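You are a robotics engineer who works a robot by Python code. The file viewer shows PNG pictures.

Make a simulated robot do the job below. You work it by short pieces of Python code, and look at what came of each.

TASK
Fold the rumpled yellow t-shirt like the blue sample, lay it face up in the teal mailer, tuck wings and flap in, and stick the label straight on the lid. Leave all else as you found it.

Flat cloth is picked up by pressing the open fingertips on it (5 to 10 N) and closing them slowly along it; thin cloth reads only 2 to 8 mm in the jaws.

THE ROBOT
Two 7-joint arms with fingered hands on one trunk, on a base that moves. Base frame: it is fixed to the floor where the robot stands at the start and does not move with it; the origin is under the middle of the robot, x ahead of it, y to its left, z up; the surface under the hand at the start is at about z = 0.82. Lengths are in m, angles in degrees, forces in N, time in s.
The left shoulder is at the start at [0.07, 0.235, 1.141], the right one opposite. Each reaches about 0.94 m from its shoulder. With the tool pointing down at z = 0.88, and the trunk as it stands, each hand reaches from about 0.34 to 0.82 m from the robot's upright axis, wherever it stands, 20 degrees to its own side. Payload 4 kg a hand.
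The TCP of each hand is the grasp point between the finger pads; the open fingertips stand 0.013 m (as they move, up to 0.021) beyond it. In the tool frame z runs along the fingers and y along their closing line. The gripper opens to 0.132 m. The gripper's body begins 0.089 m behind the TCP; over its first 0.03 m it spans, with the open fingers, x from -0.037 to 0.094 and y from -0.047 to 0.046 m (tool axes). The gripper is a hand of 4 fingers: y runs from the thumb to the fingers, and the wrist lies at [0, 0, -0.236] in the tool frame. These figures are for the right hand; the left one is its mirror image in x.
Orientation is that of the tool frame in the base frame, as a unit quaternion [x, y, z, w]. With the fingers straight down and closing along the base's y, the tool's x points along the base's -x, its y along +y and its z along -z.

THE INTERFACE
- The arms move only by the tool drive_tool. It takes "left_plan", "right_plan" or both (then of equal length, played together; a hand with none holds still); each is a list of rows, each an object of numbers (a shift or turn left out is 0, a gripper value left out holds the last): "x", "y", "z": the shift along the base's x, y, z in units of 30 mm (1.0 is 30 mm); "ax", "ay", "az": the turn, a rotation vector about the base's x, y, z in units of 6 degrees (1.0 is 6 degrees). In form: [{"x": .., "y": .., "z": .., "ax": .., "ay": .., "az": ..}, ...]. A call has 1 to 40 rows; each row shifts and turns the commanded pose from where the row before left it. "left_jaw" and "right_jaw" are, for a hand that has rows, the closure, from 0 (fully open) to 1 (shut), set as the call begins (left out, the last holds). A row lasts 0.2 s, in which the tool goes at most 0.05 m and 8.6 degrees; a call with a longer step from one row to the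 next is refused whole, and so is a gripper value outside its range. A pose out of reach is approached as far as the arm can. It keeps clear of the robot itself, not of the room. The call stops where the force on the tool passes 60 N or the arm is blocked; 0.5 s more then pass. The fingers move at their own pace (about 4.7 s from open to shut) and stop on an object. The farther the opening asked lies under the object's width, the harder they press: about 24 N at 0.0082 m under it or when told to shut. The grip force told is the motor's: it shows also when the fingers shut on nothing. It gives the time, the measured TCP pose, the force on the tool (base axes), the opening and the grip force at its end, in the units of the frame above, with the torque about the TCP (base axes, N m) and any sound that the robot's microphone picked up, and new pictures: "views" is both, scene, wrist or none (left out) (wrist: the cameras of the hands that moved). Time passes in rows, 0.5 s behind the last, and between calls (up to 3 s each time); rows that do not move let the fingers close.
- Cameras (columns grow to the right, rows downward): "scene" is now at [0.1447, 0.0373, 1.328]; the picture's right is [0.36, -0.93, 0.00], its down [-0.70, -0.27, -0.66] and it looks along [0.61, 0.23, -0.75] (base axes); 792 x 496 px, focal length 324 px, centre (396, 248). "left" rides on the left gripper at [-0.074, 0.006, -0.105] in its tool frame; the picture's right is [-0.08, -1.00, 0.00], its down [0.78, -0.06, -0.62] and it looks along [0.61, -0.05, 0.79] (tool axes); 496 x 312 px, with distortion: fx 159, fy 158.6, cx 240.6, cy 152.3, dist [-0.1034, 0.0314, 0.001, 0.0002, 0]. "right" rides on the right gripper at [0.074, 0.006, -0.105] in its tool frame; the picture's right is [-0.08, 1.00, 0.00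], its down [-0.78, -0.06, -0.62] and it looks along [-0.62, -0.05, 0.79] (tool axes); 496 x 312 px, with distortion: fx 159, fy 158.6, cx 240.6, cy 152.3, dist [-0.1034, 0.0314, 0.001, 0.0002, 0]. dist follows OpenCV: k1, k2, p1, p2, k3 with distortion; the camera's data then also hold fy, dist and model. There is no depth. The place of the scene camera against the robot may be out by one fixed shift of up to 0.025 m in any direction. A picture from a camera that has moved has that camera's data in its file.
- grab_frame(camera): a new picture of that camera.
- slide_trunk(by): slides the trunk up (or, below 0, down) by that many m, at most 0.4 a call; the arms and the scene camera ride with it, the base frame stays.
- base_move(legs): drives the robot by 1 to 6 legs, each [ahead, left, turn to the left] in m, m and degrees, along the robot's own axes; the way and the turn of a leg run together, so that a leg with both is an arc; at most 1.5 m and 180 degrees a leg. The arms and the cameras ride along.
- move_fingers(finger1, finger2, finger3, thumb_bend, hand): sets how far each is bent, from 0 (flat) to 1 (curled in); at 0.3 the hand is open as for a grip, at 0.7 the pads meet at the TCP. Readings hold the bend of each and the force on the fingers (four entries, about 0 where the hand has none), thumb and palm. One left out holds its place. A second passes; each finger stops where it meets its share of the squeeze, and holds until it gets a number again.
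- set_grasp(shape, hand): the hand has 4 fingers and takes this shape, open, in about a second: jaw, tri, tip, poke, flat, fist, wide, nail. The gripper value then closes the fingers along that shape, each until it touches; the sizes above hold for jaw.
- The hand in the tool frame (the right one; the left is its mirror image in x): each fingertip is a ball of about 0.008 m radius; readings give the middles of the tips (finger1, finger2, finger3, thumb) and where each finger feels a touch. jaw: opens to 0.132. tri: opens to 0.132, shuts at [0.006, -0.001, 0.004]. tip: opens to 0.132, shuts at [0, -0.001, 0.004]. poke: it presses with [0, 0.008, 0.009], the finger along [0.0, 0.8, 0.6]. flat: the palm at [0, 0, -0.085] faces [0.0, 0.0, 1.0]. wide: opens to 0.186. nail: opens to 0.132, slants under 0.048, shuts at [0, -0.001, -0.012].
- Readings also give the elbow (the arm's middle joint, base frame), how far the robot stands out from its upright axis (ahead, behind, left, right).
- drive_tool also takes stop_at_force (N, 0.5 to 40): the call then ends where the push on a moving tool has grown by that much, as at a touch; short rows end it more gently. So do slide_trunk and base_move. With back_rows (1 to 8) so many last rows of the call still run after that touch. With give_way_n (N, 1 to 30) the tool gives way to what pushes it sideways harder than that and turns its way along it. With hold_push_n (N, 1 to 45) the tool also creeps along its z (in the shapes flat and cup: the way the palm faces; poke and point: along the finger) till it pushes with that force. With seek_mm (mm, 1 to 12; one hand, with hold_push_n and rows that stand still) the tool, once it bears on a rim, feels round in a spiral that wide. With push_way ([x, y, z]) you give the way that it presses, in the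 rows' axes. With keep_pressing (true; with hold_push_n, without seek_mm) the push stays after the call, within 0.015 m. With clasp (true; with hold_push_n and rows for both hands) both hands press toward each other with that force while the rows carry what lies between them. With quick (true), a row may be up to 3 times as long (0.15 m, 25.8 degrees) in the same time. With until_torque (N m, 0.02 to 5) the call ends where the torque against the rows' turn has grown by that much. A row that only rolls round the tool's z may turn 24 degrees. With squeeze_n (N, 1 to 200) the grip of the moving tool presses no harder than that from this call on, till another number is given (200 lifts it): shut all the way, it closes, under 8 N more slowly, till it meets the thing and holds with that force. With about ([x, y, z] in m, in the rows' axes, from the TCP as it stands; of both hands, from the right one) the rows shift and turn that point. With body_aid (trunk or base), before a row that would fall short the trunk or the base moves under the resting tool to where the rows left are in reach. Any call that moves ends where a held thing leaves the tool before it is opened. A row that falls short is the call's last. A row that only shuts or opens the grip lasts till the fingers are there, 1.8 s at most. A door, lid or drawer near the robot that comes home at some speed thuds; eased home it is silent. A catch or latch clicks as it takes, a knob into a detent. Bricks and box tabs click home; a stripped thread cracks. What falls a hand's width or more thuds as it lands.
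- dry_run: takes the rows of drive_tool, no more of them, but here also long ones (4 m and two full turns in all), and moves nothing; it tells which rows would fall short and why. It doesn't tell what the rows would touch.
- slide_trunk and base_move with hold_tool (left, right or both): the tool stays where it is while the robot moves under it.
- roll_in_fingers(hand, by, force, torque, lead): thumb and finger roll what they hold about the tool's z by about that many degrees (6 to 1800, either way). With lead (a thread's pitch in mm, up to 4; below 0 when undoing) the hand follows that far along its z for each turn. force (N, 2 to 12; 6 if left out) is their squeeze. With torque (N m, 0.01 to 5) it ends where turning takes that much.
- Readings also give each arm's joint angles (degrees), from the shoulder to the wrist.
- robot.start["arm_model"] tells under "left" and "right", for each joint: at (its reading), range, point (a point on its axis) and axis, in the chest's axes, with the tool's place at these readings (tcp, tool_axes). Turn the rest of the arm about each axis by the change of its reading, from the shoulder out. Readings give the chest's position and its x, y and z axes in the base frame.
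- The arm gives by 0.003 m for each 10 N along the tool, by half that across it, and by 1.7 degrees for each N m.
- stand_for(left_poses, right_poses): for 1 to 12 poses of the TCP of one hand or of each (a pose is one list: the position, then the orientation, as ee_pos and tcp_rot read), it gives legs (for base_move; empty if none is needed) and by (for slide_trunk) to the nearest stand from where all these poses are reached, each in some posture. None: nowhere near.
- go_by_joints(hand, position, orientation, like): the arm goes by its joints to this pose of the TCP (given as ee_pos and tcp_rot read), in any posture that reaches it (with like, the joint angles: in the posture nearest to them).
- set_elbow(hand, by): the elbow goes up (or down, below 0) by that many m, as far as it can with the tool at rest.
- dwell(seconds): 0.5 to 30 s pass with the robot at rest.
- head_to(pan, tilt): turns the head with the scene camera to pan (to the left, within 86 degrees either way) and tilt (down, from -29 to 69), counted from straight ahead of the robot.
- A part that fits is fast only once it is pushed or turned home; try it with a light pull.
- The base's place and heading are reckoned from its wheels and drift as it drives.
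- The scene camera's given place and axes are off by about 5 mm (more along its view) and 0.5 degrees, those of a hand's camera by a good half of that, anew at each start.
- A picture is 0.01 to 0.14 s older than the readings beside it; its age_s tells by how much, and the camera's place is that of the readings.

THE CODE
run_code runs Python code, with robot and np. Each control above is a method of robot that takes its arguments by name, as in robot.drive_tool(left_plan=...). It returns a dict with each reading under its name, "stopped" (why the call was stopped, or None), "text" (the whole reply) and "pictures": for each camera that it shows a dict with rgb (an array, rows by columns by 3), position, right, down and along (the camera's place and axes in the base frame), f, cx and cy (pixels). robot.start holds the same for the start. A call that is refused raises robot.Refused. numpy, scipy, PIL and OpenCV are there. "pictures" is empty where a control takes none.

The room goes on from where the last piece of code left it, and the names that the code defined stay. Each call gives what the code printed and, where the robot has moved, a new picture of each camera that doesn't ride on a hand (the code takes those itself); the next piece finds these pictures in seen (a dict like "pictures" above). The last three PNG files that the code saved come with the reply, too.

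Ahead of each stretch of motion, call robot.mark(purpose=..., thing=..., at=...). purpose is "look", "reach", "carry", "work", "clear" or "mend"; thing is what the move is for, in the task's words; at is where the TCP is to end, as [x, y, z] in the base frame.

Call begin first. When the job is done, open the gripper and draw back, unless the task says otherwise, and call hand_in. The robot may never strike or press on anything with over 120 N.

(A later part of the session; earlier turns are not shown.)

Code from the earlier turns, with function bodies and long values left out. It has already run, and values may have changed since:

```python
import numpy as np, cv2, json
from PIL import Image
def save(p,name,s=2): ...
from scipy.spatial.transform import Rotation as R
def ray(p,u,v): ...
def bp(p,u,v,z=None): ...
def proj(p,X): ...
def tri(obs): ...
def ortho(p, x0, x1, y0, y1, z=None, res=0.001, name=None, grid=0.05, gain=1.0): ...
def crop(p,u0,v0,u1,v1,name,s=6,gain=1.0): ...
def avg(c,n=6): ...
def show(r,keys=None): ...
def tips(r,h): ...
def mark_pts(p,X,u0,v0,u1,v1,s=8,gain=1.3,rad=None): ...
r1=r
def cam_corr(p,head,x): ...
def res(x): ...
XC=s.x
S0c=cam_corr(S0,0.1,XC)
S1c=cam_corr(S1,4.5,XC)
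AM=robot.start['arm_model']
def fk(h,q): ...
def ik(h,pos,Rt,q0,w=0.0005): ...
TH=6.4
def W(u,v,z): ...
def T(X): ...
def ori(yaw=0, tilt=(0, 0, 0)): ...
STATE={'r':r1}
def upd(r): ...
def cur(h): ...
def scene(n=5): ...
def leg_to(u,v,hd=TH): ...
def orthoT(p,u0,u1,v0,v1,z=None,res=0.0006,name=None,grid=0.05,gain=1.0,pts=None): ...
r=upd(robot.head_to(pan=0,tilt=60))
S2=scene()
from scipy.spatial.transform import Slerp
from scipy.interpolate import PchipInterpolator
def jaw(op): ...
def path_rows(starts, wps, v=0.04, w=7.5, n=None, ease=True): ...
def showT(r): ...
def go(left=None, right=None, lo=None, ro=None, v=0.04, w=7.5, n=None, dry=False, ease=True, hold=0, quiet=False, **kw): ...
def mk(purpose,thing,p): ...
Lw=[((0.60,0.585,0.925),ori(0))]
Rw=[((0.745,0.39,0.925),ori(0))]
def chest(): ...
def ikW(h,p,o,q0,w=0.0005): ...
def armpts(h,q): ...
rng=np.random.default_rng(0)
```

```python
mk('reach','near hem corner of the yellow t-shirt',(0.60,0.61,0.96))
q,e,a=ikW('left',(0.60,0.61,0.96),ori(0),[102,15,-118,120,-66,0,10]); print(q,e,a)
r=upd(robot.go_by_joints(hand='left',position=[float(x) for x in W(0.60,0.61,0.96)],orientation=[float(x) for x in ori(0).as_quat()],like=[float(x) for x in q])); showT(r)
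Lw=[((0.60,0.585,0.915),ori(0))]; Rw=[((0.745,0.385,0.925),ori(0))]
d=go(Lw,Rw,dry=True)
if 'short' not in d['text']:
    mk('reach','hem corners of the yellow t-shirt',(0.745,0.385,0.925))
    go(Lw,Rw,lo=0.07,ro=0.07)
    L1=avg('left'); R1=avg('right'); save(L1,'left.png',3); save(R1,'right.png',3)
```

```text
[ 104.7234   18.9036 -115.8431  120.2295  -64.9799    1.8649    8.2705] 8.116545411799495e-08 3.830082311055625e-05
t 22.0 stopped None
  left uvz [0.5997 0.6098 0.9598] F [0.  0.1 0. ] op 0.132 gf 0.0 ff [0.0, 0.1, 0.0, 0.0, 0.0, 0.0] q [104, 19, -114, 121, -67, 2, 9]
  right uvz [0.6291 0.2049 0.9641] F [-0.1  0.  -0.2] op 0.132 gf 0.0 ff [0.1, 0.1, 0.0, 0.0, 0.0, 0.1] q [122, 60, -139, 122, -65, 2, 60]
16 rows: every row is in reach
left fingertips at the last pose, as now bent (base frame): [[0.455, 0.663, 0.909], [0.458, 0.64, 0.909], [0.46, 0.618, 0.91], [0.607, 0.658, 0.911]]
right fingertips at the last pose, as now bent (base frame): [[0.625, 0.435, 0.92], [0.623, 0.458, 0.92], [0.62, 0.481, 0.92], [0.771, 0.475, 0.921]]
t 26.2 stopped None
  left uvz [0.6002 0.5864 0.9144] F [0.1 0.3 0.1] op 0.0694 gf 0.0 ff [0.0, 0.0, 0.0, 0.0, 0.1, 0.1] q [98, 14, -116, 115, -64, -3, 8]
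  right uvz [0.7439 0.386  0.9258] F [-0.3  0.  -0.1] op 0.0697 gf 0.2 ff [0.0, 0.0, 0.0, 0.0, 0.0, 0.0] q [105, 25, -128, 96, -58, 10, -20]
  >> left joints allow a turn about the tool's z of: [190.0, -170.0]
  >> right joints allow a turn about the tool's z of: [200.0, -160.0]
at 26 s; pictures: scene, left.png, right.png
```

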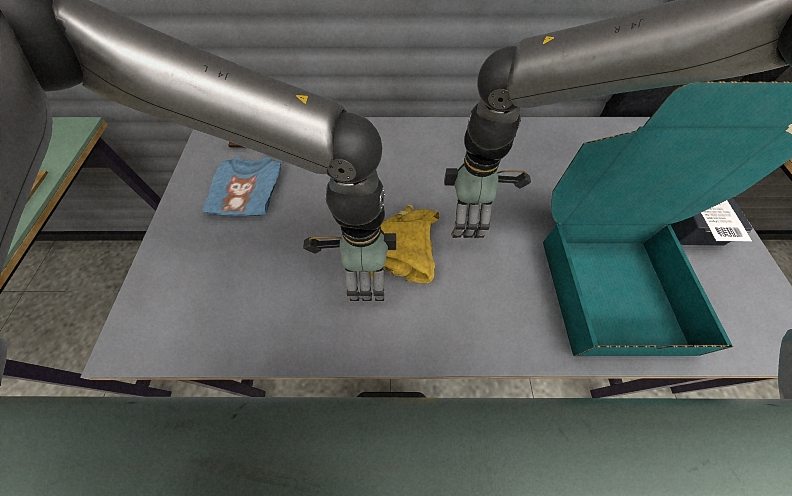

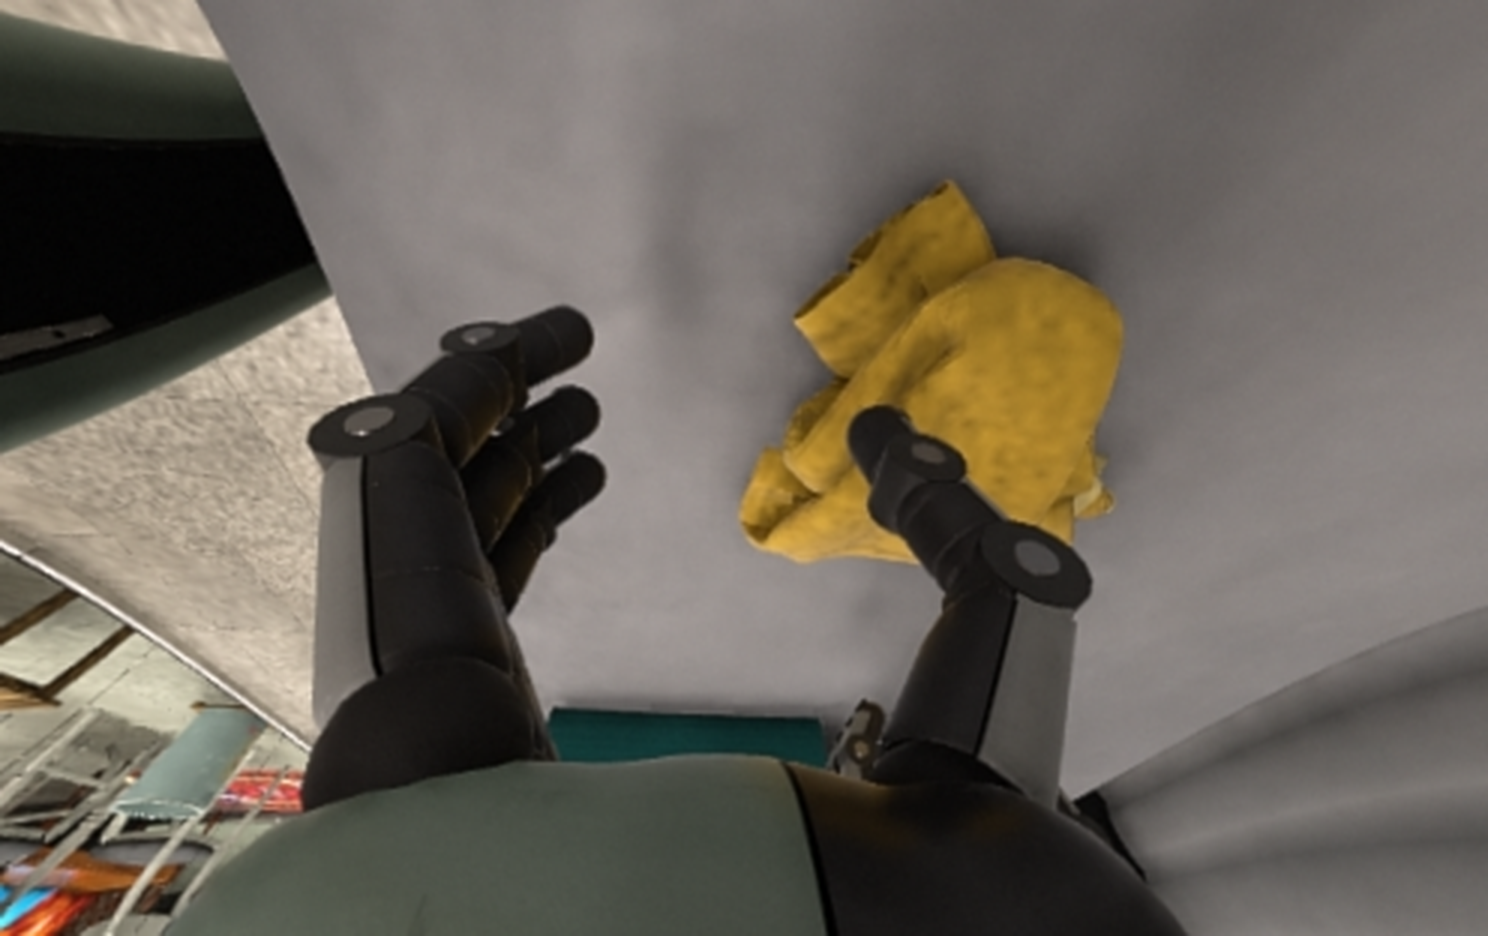

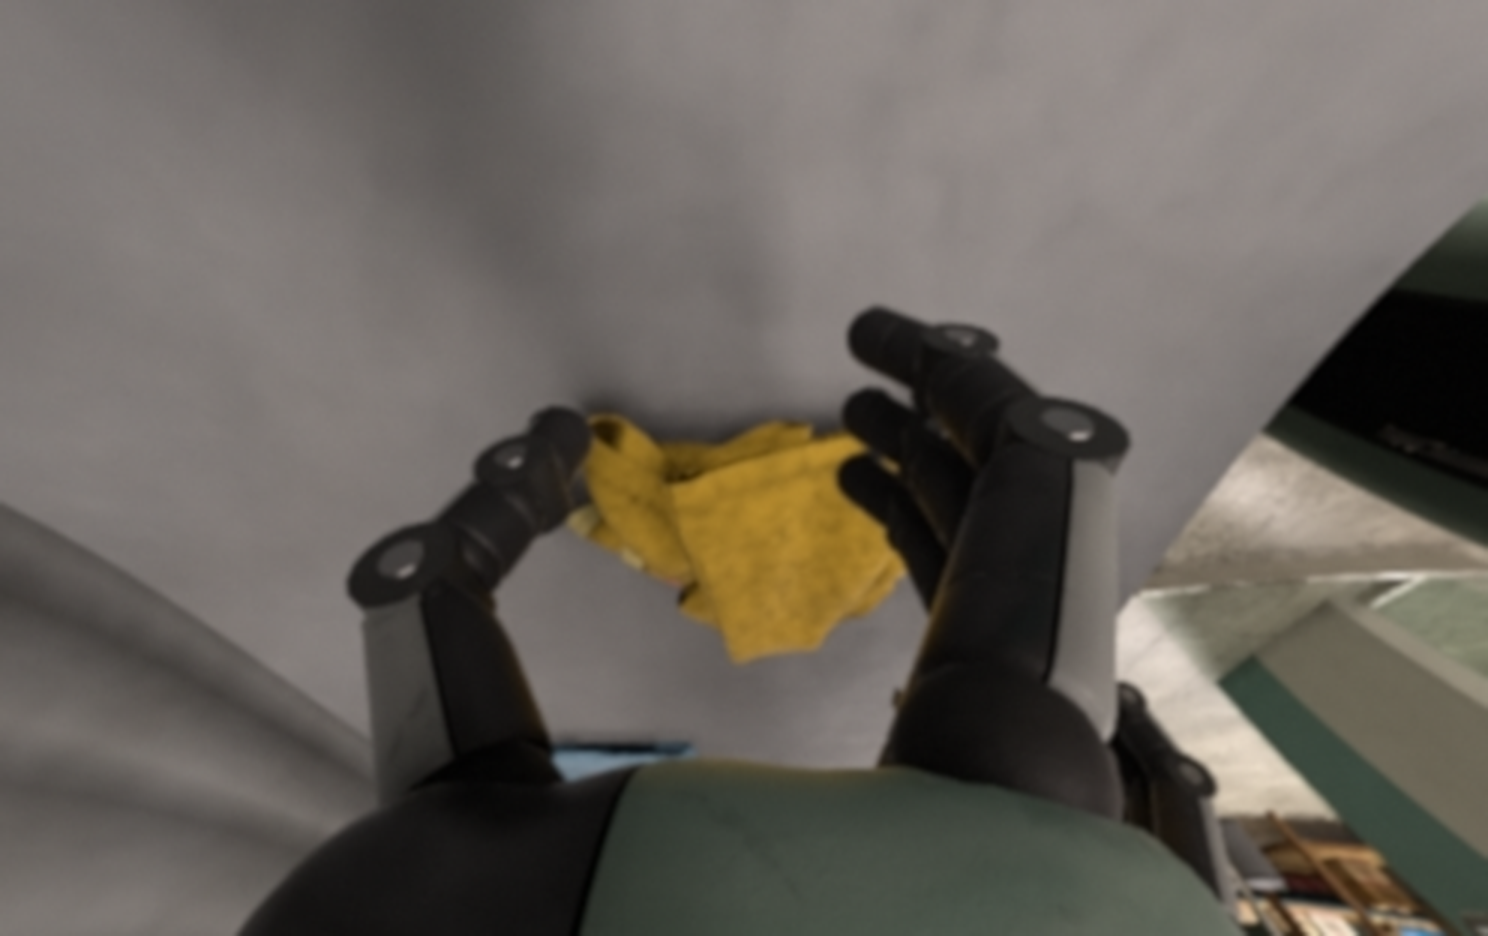

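```python
L1=avg('left',10); R1=avg('right',10); S3=scene(10)
crop(L1,235,95,325,200,'c1.png',11,1.3)
crop(R1,180,120,315,230,'c2.png',9,1.4)
crop(S2,340,195,450,295,'c3.png',10,1.3)
for n,obs in [('F',[(R1,672/3,484/3),(S1c,370.1,202.8),(S0c,291.2,156.2)]),('N',[(L1,765/3,448/3),(S1c,336.2,260.1)]),('sleeveN',[(L1,795/3,320/3),(S1c,301.2,256.8)]),('sleeveN2',[(L1,948/3,180/3),(S1c,279,236.5)])]:
    X,e=tri(obs); print(n,T(X),np.round(e,4))
print(STATE['r']['left_fingertips'])
```

```text
F [0.7717 0.4529 0.8599] [0.0054 0.0015 0.004 ]
N [0.6309 0.5094 0.818 ] [0.0024 0.0024]
sleeveN [0.6341 0.583  0.8198] [0.0018 0.0018]
sleeveN2 [0.6832 0.6446 0.8238] [0.0032 0.0032]
[[-0.0229, 0.0418, 0.0044], [0.0003, 0.0418, 0.0054], [0.0223, 0.0423, 0.0038], [-0.0006, -0.0443, 0.0043]]
at 26 s; pictures: c1.png, c2.png, c3.png
```

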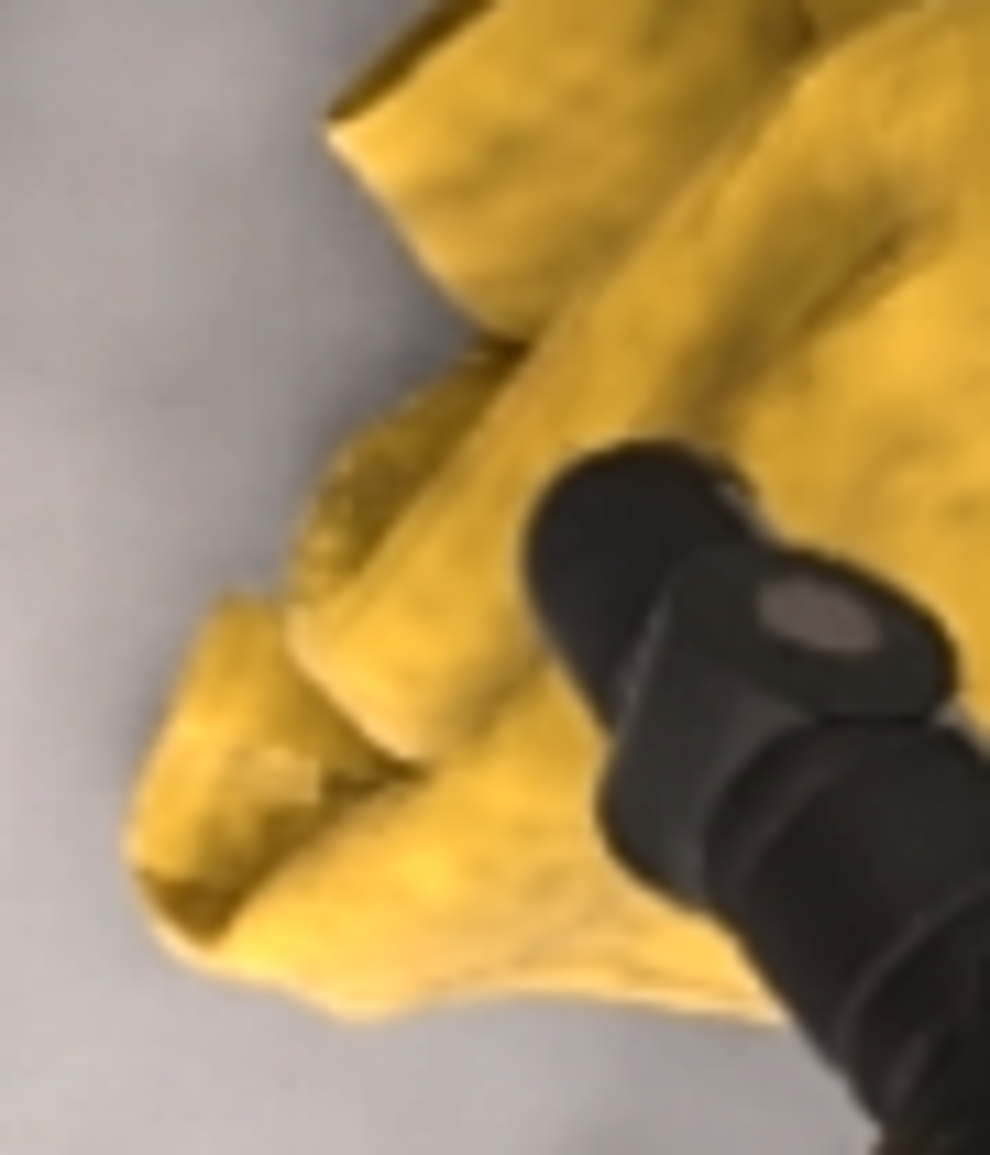

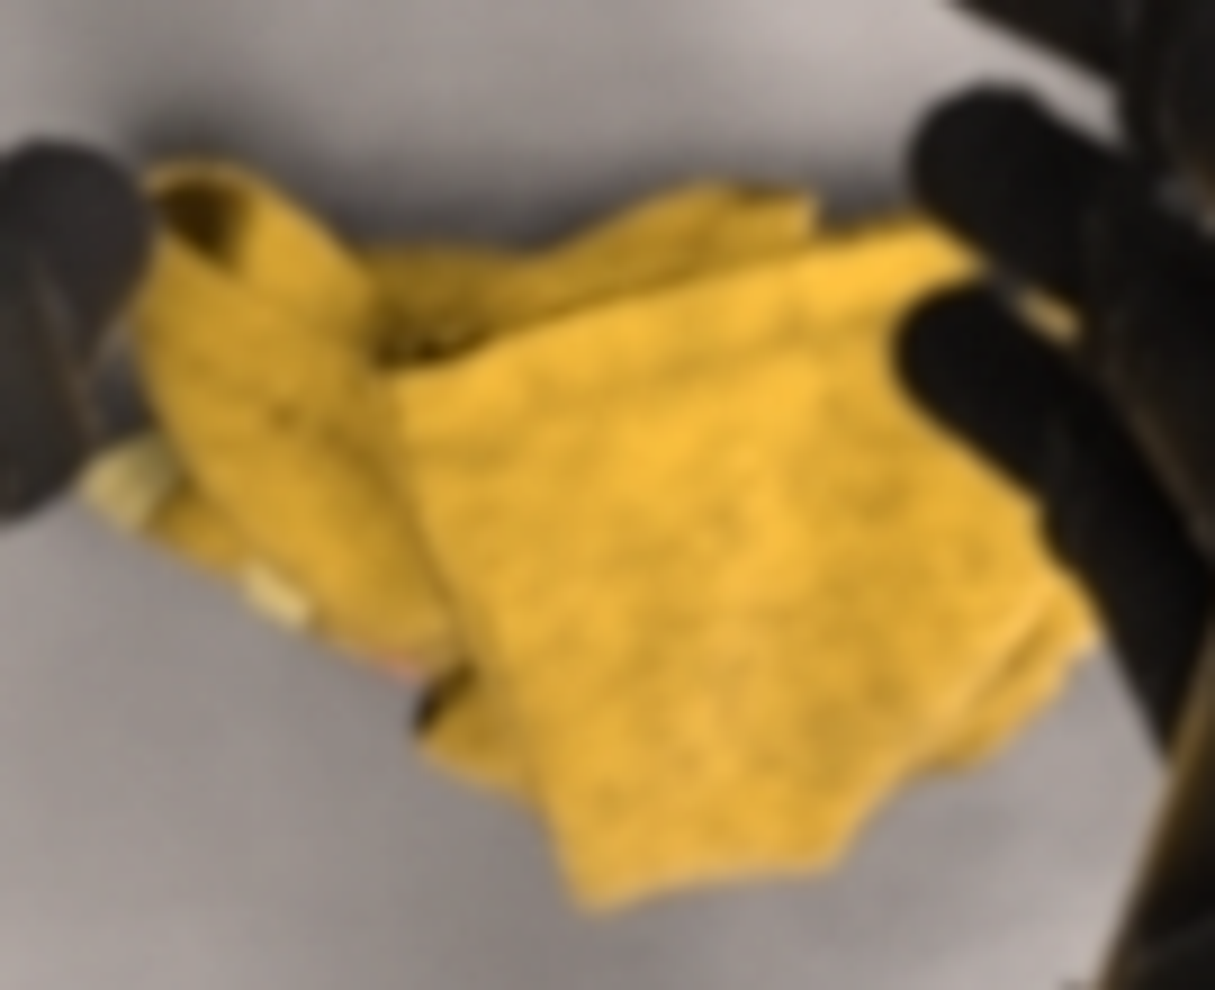

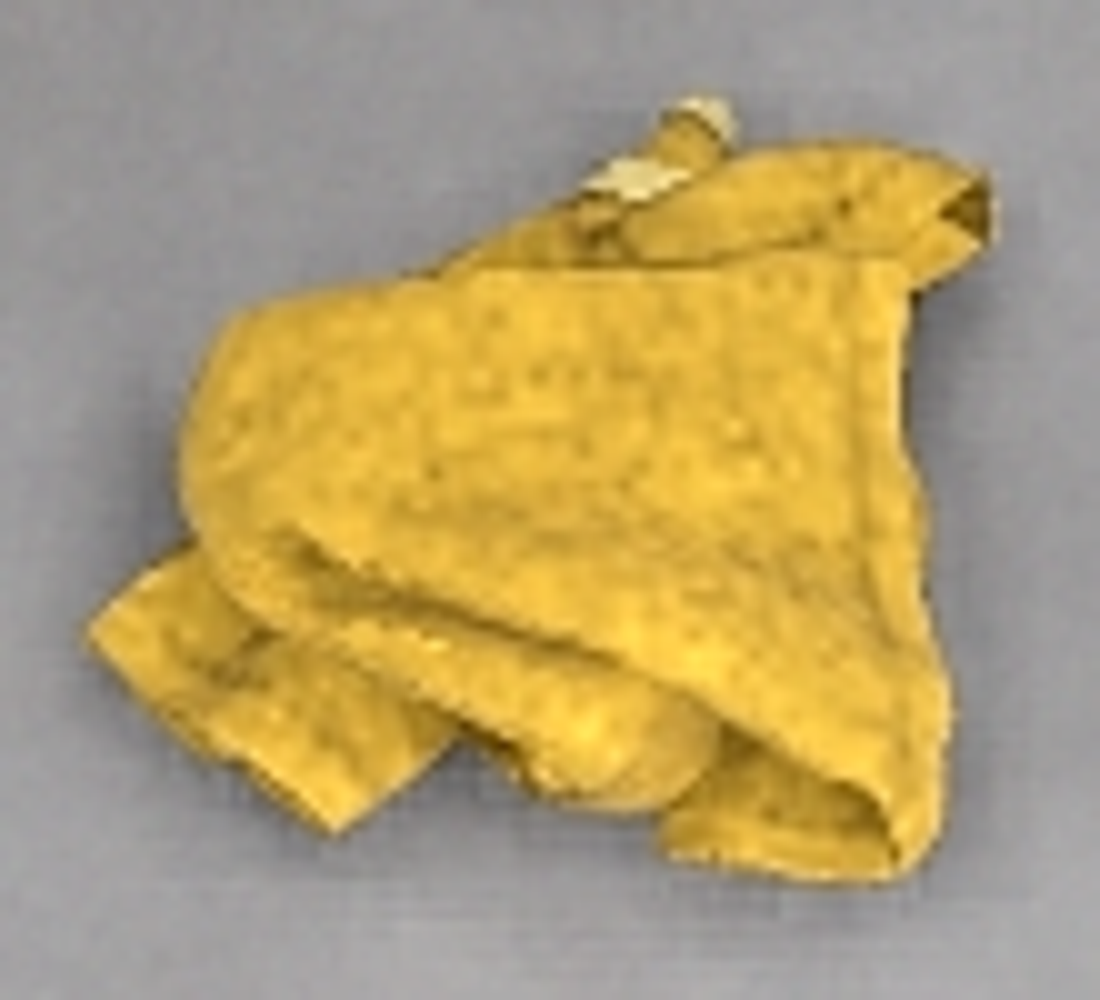

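```python
for n,obs in [('F',[(R1,180+398/9-.5,120+372/9-.5),(S2,430.7,220.7)]),('F',[(R1,180+398/9-.5,120+372/9-.5),(S3,430.7,220.7),(S1c,370.1,202.8),(S0c,291.2,156.2)])]:
    X,e=tri(obs); print(n,T(X),np.round(e,4))
def aim(az,tilt,thumb_low=True,roll=0):
    # fingers point toward azimuth az (table frame), tilted from straight down
    a=np.radians(az); ax=np.array([np.sin(a),-np.cos(a),0])
    return ori((az+180 if thumb_low else az)+roll,ax*tilt)
oR=aim(68,50); print(T(oR.as_matrix().T))
ah=np.array([np.cos(np.radians(68)),np.sin(np.radians(68)),0])
G=np.array([0.757,0.474,0.860]); pre=G-0.045*ah
Rw=[(pre+[-0.005,-0.012,0.03],aim(80,40)),(pre,oR)]
go(None,Rw,dry=True)
q,e,a=ikW('right',pre,oR,STATE['r']['right_joint angles']); print(q,e,armpts('right',q).round(3))
print('wing',T(tri([(S0c,361,53),(S1c,500.5,89)])[0]))
```

```text
F [0.7692 0.4522 0.8645] [0.0036 0.0036]
F [0.7702 0.4514 0.8606] [0.0058 0.0024 0.0004 0.0034]
[[-0.9272  0.3746  0.    ]
 [ 0.2408  0.596   0.766 ]
 [ 0.287   0.7103 -0.6428]]
19 rows: every row is in reach
right fingertips at the last pose, as now bent (base frame): [[0.674, 0.549, 0.889], [0.696, 0.542, 0.889], [0.718, 0.536, 0.889], [0.681, 0.487, 0.822]]
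[  66.8759   54.1784 -105.9514   99.0861  -13.3933    6.7548   58.8715] 3.514649943342523e-07 [[0.273 0.38  1.318]
 [0.273 0.307 1.318]
 [0.33  0.223 1.294]
 [0.48  0.044 1.22 ]
 [0.644 0.215 1.066]
 [0.672 0.264 1.012]
 [0.688 0.303 0.977]]
wing [0.7431 0.2308 1.1259]
at 26 s; pictures: scene
```

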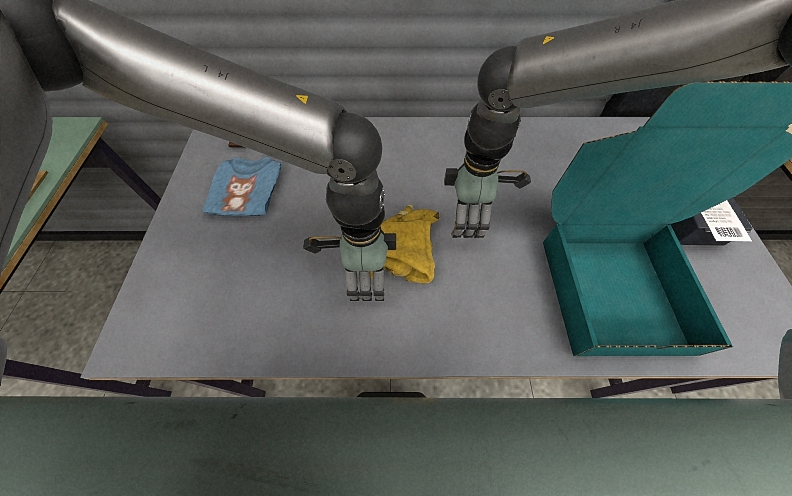

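```python
Rw=[(pre+[-0.008,-0.015,0.025],aim(58,36)),(pre,oR)]
mk('reach','far hem corner of the yellow t-shirt',G)
go(None,Rw,ro=0.032)
R2=avg('right',8); S4=scene(8); save(R2,'right.png',3)
crop(S4,380,180,480,290,'c1.png',9,1.3)
print(T(tips(STATE['r'],'right')))
```

```text
t 31.8 stopped None
  left uvz [0.6001 0.5859 0.9147] F [0.  0.3 0. ] op 0.0694 gf 0.2 ff [0.1, 0.0, 0.0, 0.0, 0.1, 0.0] q [98, 14, -117, 115, -64, -3, 8]
  right uvz [0.7404 0.4322 0.8599] F [ 0.1 -0.  -0.2] op 0.0321 gf 0.1 ff [0.0, 0.0, 0.1, 0.1, 0.1, 0.1] q [67, 54, -107, 100, -13, 6, 59]
  >> right joints allow a turn about the tool's z of: [120.0, -240.0]
[[0.7262 0.4586 0.8745]
 [0.7477 0.4497 0.8746]
 [0.769  0.4413 0.8745]
 [0.736  0.4201 0.8382]]
at 32 s; pictures: scene, right.png, c1.png
```

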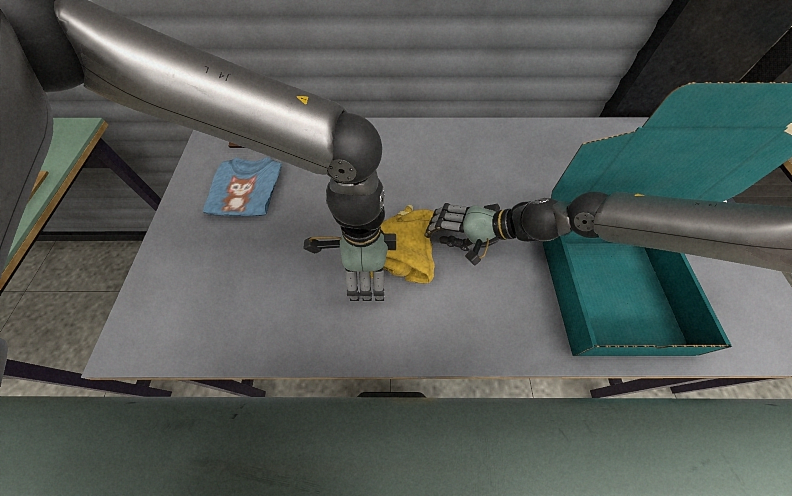

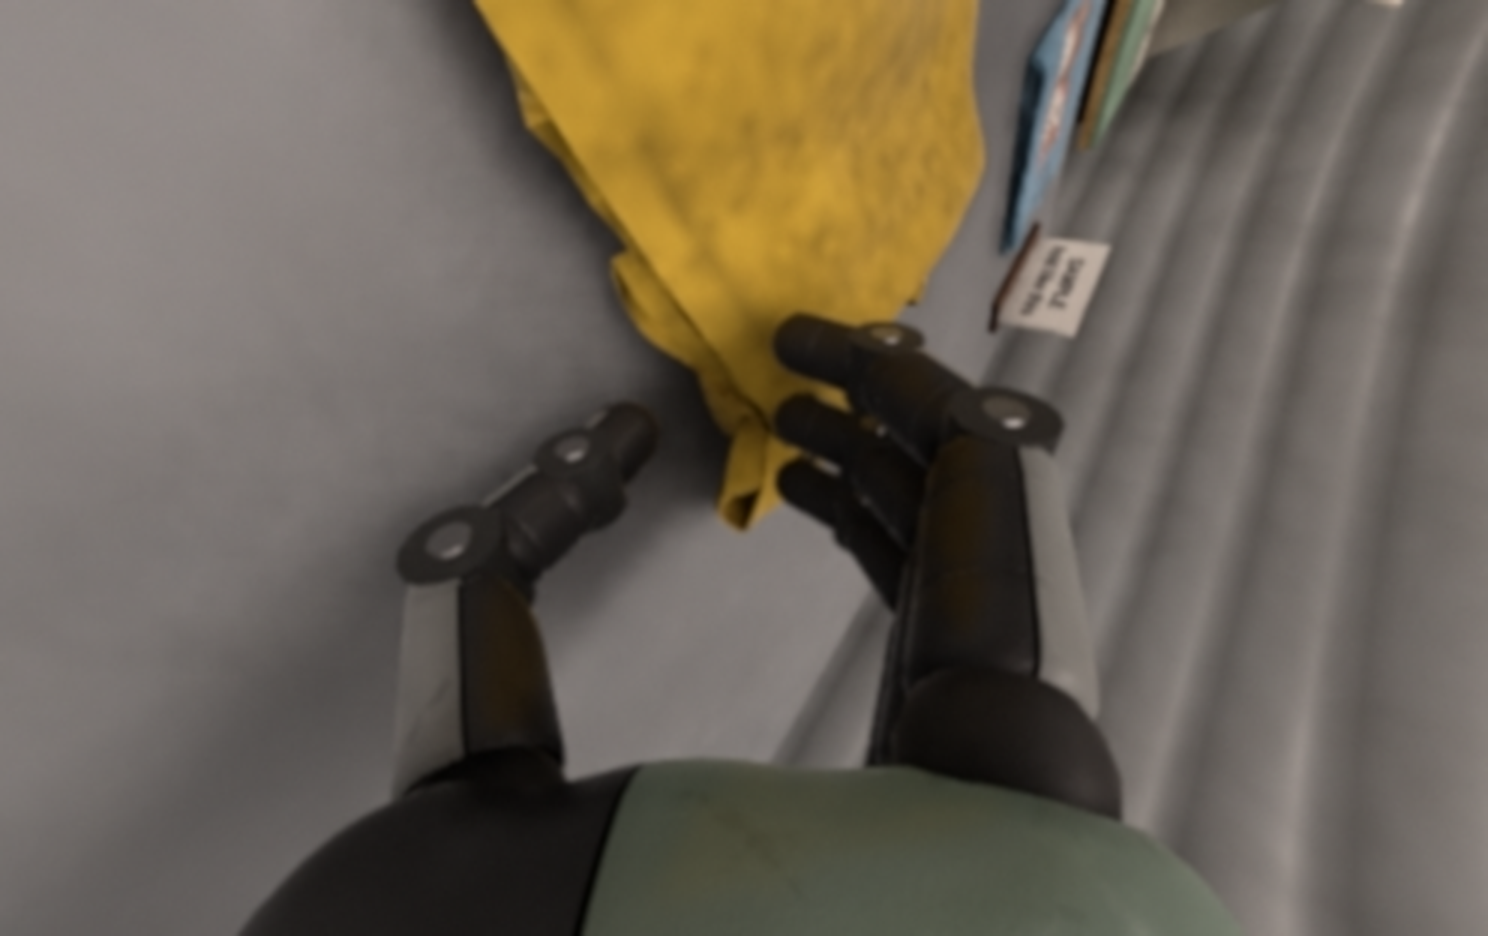

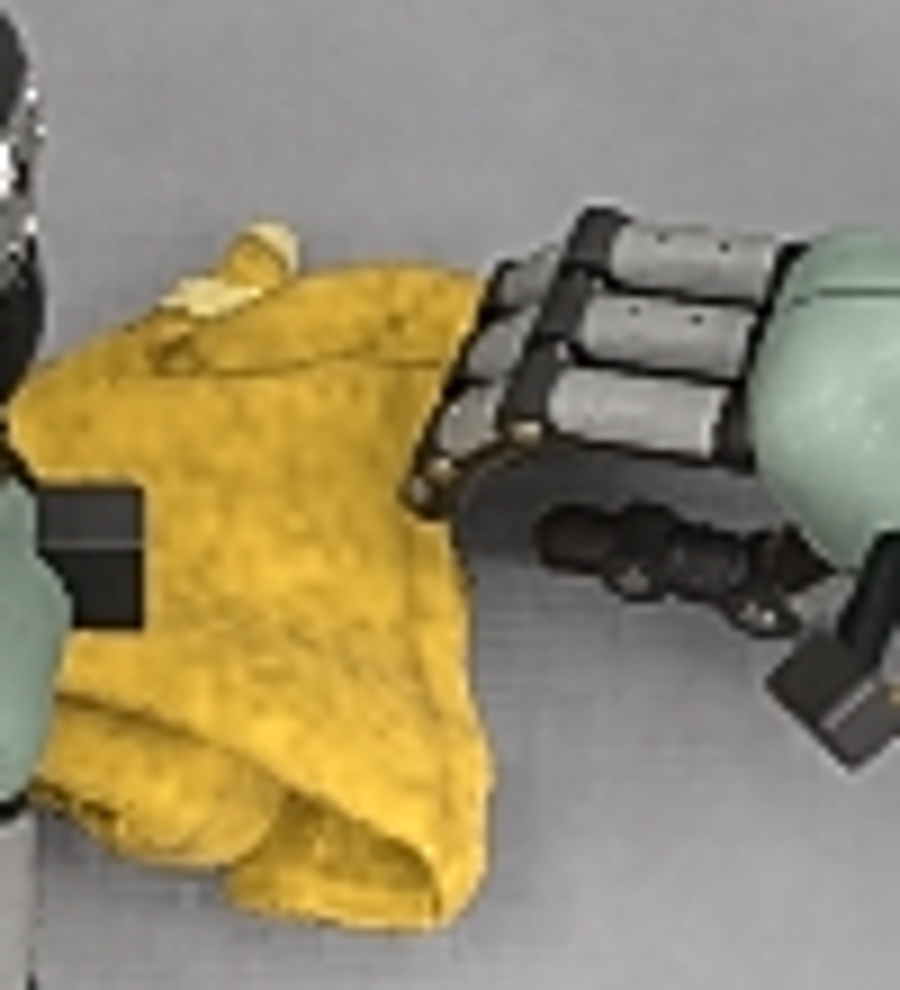

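```python
crop(R2,160,20,300,185,'c1.png',7,1.4)
X,e=tri([(R1,180+398/9-.5,120+372/9-.5),(R2,770/3-.5,430/3-.5)]); print(T(X),e)
X,e=tri([(R1,180+812/9-.5,120+198/9-.5),(R2,528/3-.5,125/3-.5)]); print('low',T(X),e)
for z in (0.84,0.85,0.86):
    print(z,[T(bp(R2,u/3,v/3,z)).round(3) for u,v in [(770,430),(700,335),(630,240),(560,135)]])
    print('  R1',[T(bp(R1,180+u/9-.5,120+v/9-.5,z)).round(3) for u,v in [(398,372),(470,360),(600,300),(760,245)]])
```

```text
[0.774  0.4591 0.8534] [0.004240151584435963, 0.004240151584436116]
low [0.6869 0.5004 0.745 ] [0.00837135672339434, 0.00837135672339438]
0.84 [array([0.792, 0.465, 0.84 ]), array([0.73 , 0.454, 0.84 ]), array([0.694, 0.448, 0.84 ]), array([0.668, 0.444, 0.84 ])]
  R1 [array([0.777, 0.476, 0.84 ]), array([0.764, 0.474, 0.84 ]), array([0.741, 0.463, 0.84 ]), array([0.714, 0.453, 0.84 ])]
0.85 [array([0.776, 0.457, 0.85 ]), array([0.721, 0.447, 0.85 ]), array([0.688, 0.441, 0.85 ]), array([0.665, 0.438, 0.85 ])]
  R1 [array([0.775, 0.468, 0.85 ]), array([0.763, 0.466, 0.85 ]), array([0.741, 0.455, 0.85 ]), array([0.715, 0.446, 0.85 ])]
0.86 [array([0.76 , 0.449, 0.86 ]), array([0.711, 0.44 , 0.86 ]), array([0.683, 0.435, 0.86 ]), array([0.662, 0.432, 0.86 ])]
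  R1 [array([0.773, 0.459, 0.86 ]), array([0.762, 0.457, 0.86 ]), array([0.74 , 0.447, 0.86 ]), array([0.716, 0.439, 0.86 ])]
at 32 s; pictures: c1.png
```

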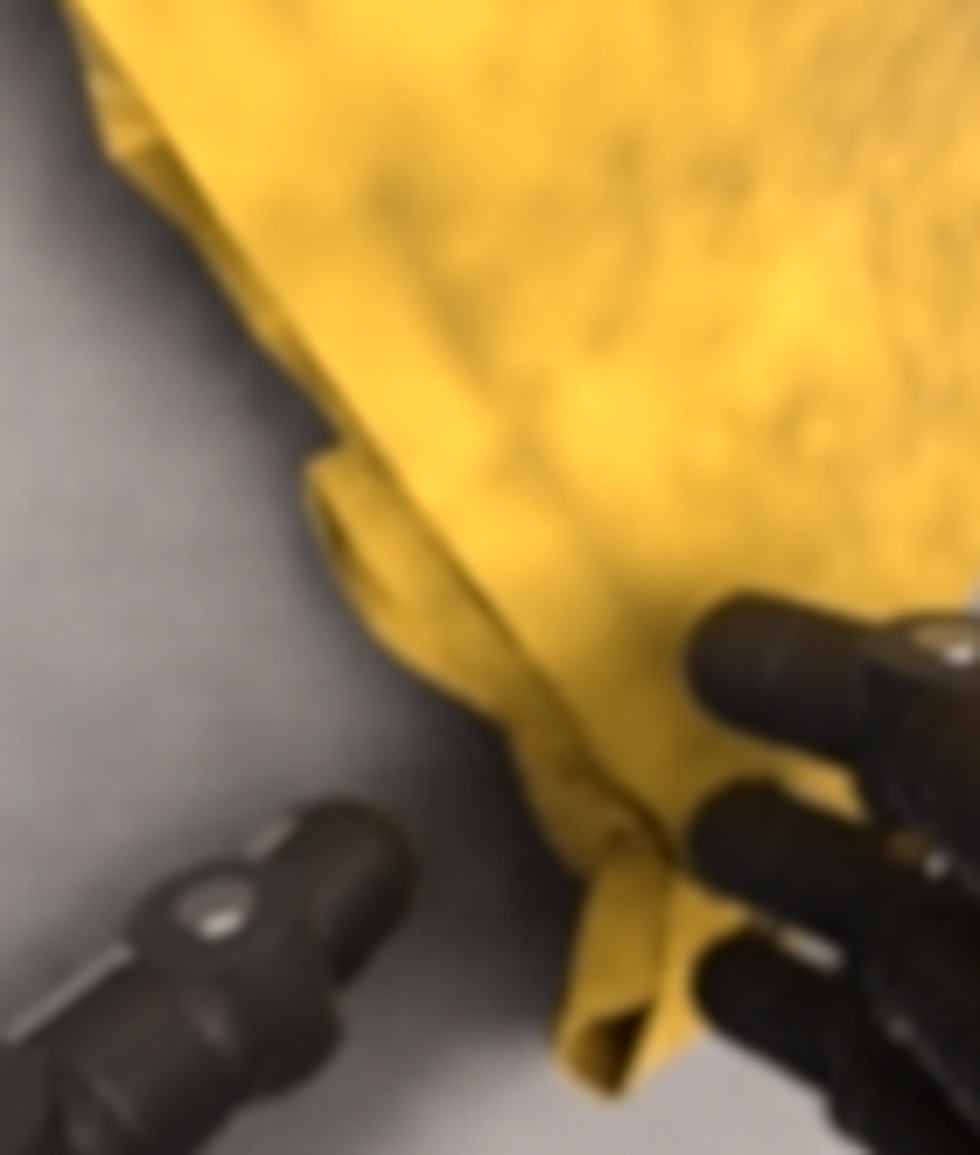

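```python
G=np.array([0.756,0.479,0.8595])
mk('reach','far hem corner of the yellow t-shirt',G)
go(None,[(G,oR)],v=0.012)
Ra=avg('right',4)
r=upd(robot.drive_tool(right_plan=[{'x':0}]*5,right_jaw=1.0)); showT(r)
Rb=avg('right',4)
Image.fromarray(np.vstack([cv2.resize(p['rgb'][40:220,130:370],None,fx=4,fy=4,interpolation=cv2.INTER_CUBIC) for p in (Ra,Rb)])).save('c1.png')
```

```text
t 33.5 stopped None
  left uvz [0.6003 0.5859 0.9146] F [0.1 0.2 0. ] op 0.0694 gf 0.1 ff [0.0, 0.1, 0.0, 0.0, 0.0, 0.0] q [98, 14, -117, 115, -64, -3, 8]
  right uvz [0.7561 0.4796 0.8591] F [-0.1 -0.3  0. ] op 0.0321 gf 0.0 ff [0.0, 0.0, 0.0, 0.1, 0.0, 0.0] q [66, 48, -104, 97, -14, 3, 62]
  >> right joints allow a turn about the tool's z of: [120.0, -250.0]
t 36.7 stopped None
  left uvz [0.6002 0.586  0.9146] F [-0.1  0.5  0.2] op 0.0694 gf 0.2 ff [0.0, 0.0, 0.0, 0.0, 0.1, 0.0] q [98, 14, -117, 115, -64, -3, 8]
  right uvz [0.7559 0.4794 0.8592] F [-0.2  0.1  0.1] op 0.0 gf 23.8 ff [0.1, 0.1, 0.1, 0.0, 0.0, 0.0] q [66, 48, -104, 97, -14, 3, 62]
  >> right joints allow a turn about the tool's z of: [120.0, -250.0]
at 37 s; pictures: scene, c1.png
```

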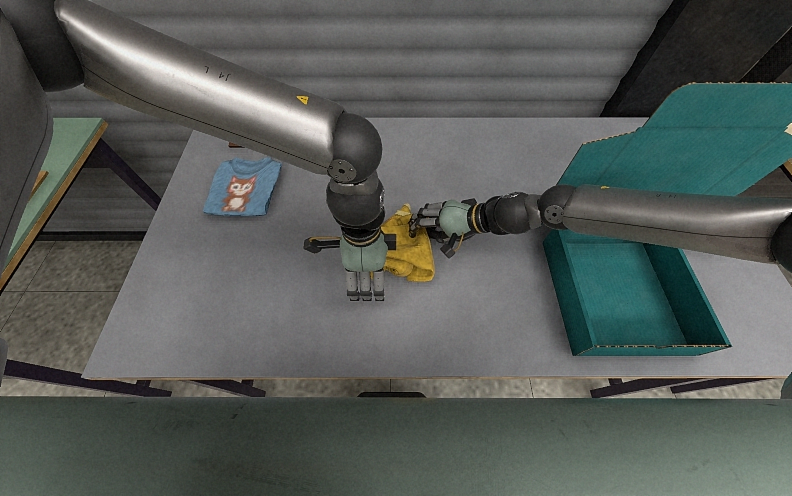

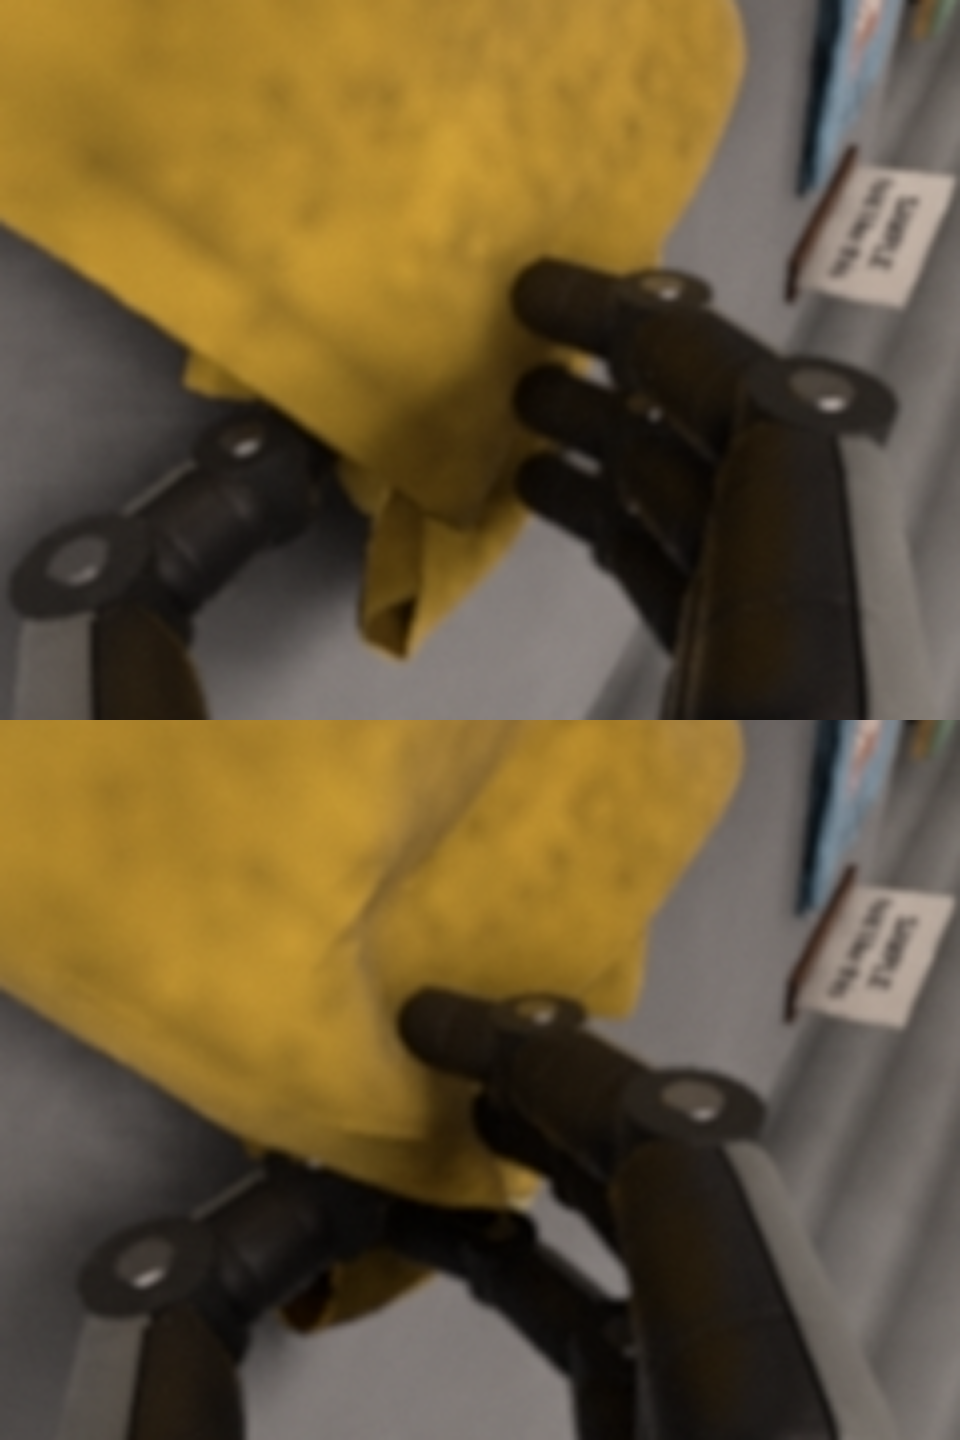

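```python
print(STATE['r']['right_fingertips'],STATE['r']['right_bend'])
mk('work','hem of the yellow t-shirt',(0.765,0.44,0.96))
go(None,[((0.757,0.470,0.90),oR),((0.765,0.44,0.96),aim(58,45))],v=0.02)
R3=avg('right',4); L3=avg('left',6); S5=scene(6)
save(R3,'right.png',2); save(L3,'left.png',3); crop(S5,350,160,490,300,'c1.png',7,1.3)
```

```text
[[0.0227, 0.0015, 0.004], [0.0007, 0.0143, 0.0071], [-0.0224, -0.0064, -0.0003], [-0.0001, -0.0094, 0.0031]] [0.72, 0.66, 0.77, 0.69]
t 38.8 stopped None
  left uvz [0.6002 0.5858 0.9146] F [0.  0.3 0.2] op 0.0694 gf 0.1 ff [0.1, 0.0, 0.0, 0.0, 0.0, 0.0] q [98, 14, -117, 115, -64, -3, 8]
  right uvz [0.7653 0.4396 0.9598] F [-0.1  0.  -0.4] op 0.0 gf 24.0 ff [0.0, 0.1, 0.0, 0.0, 0.0, 0.1] q [79, 57, -102, 112, -27, -6, 77]
  >> right joints allow a turn about the tool's z of: [100.0, -260.0]
at 39 s; pictures: scene, right.png, left.png, c1.png
```

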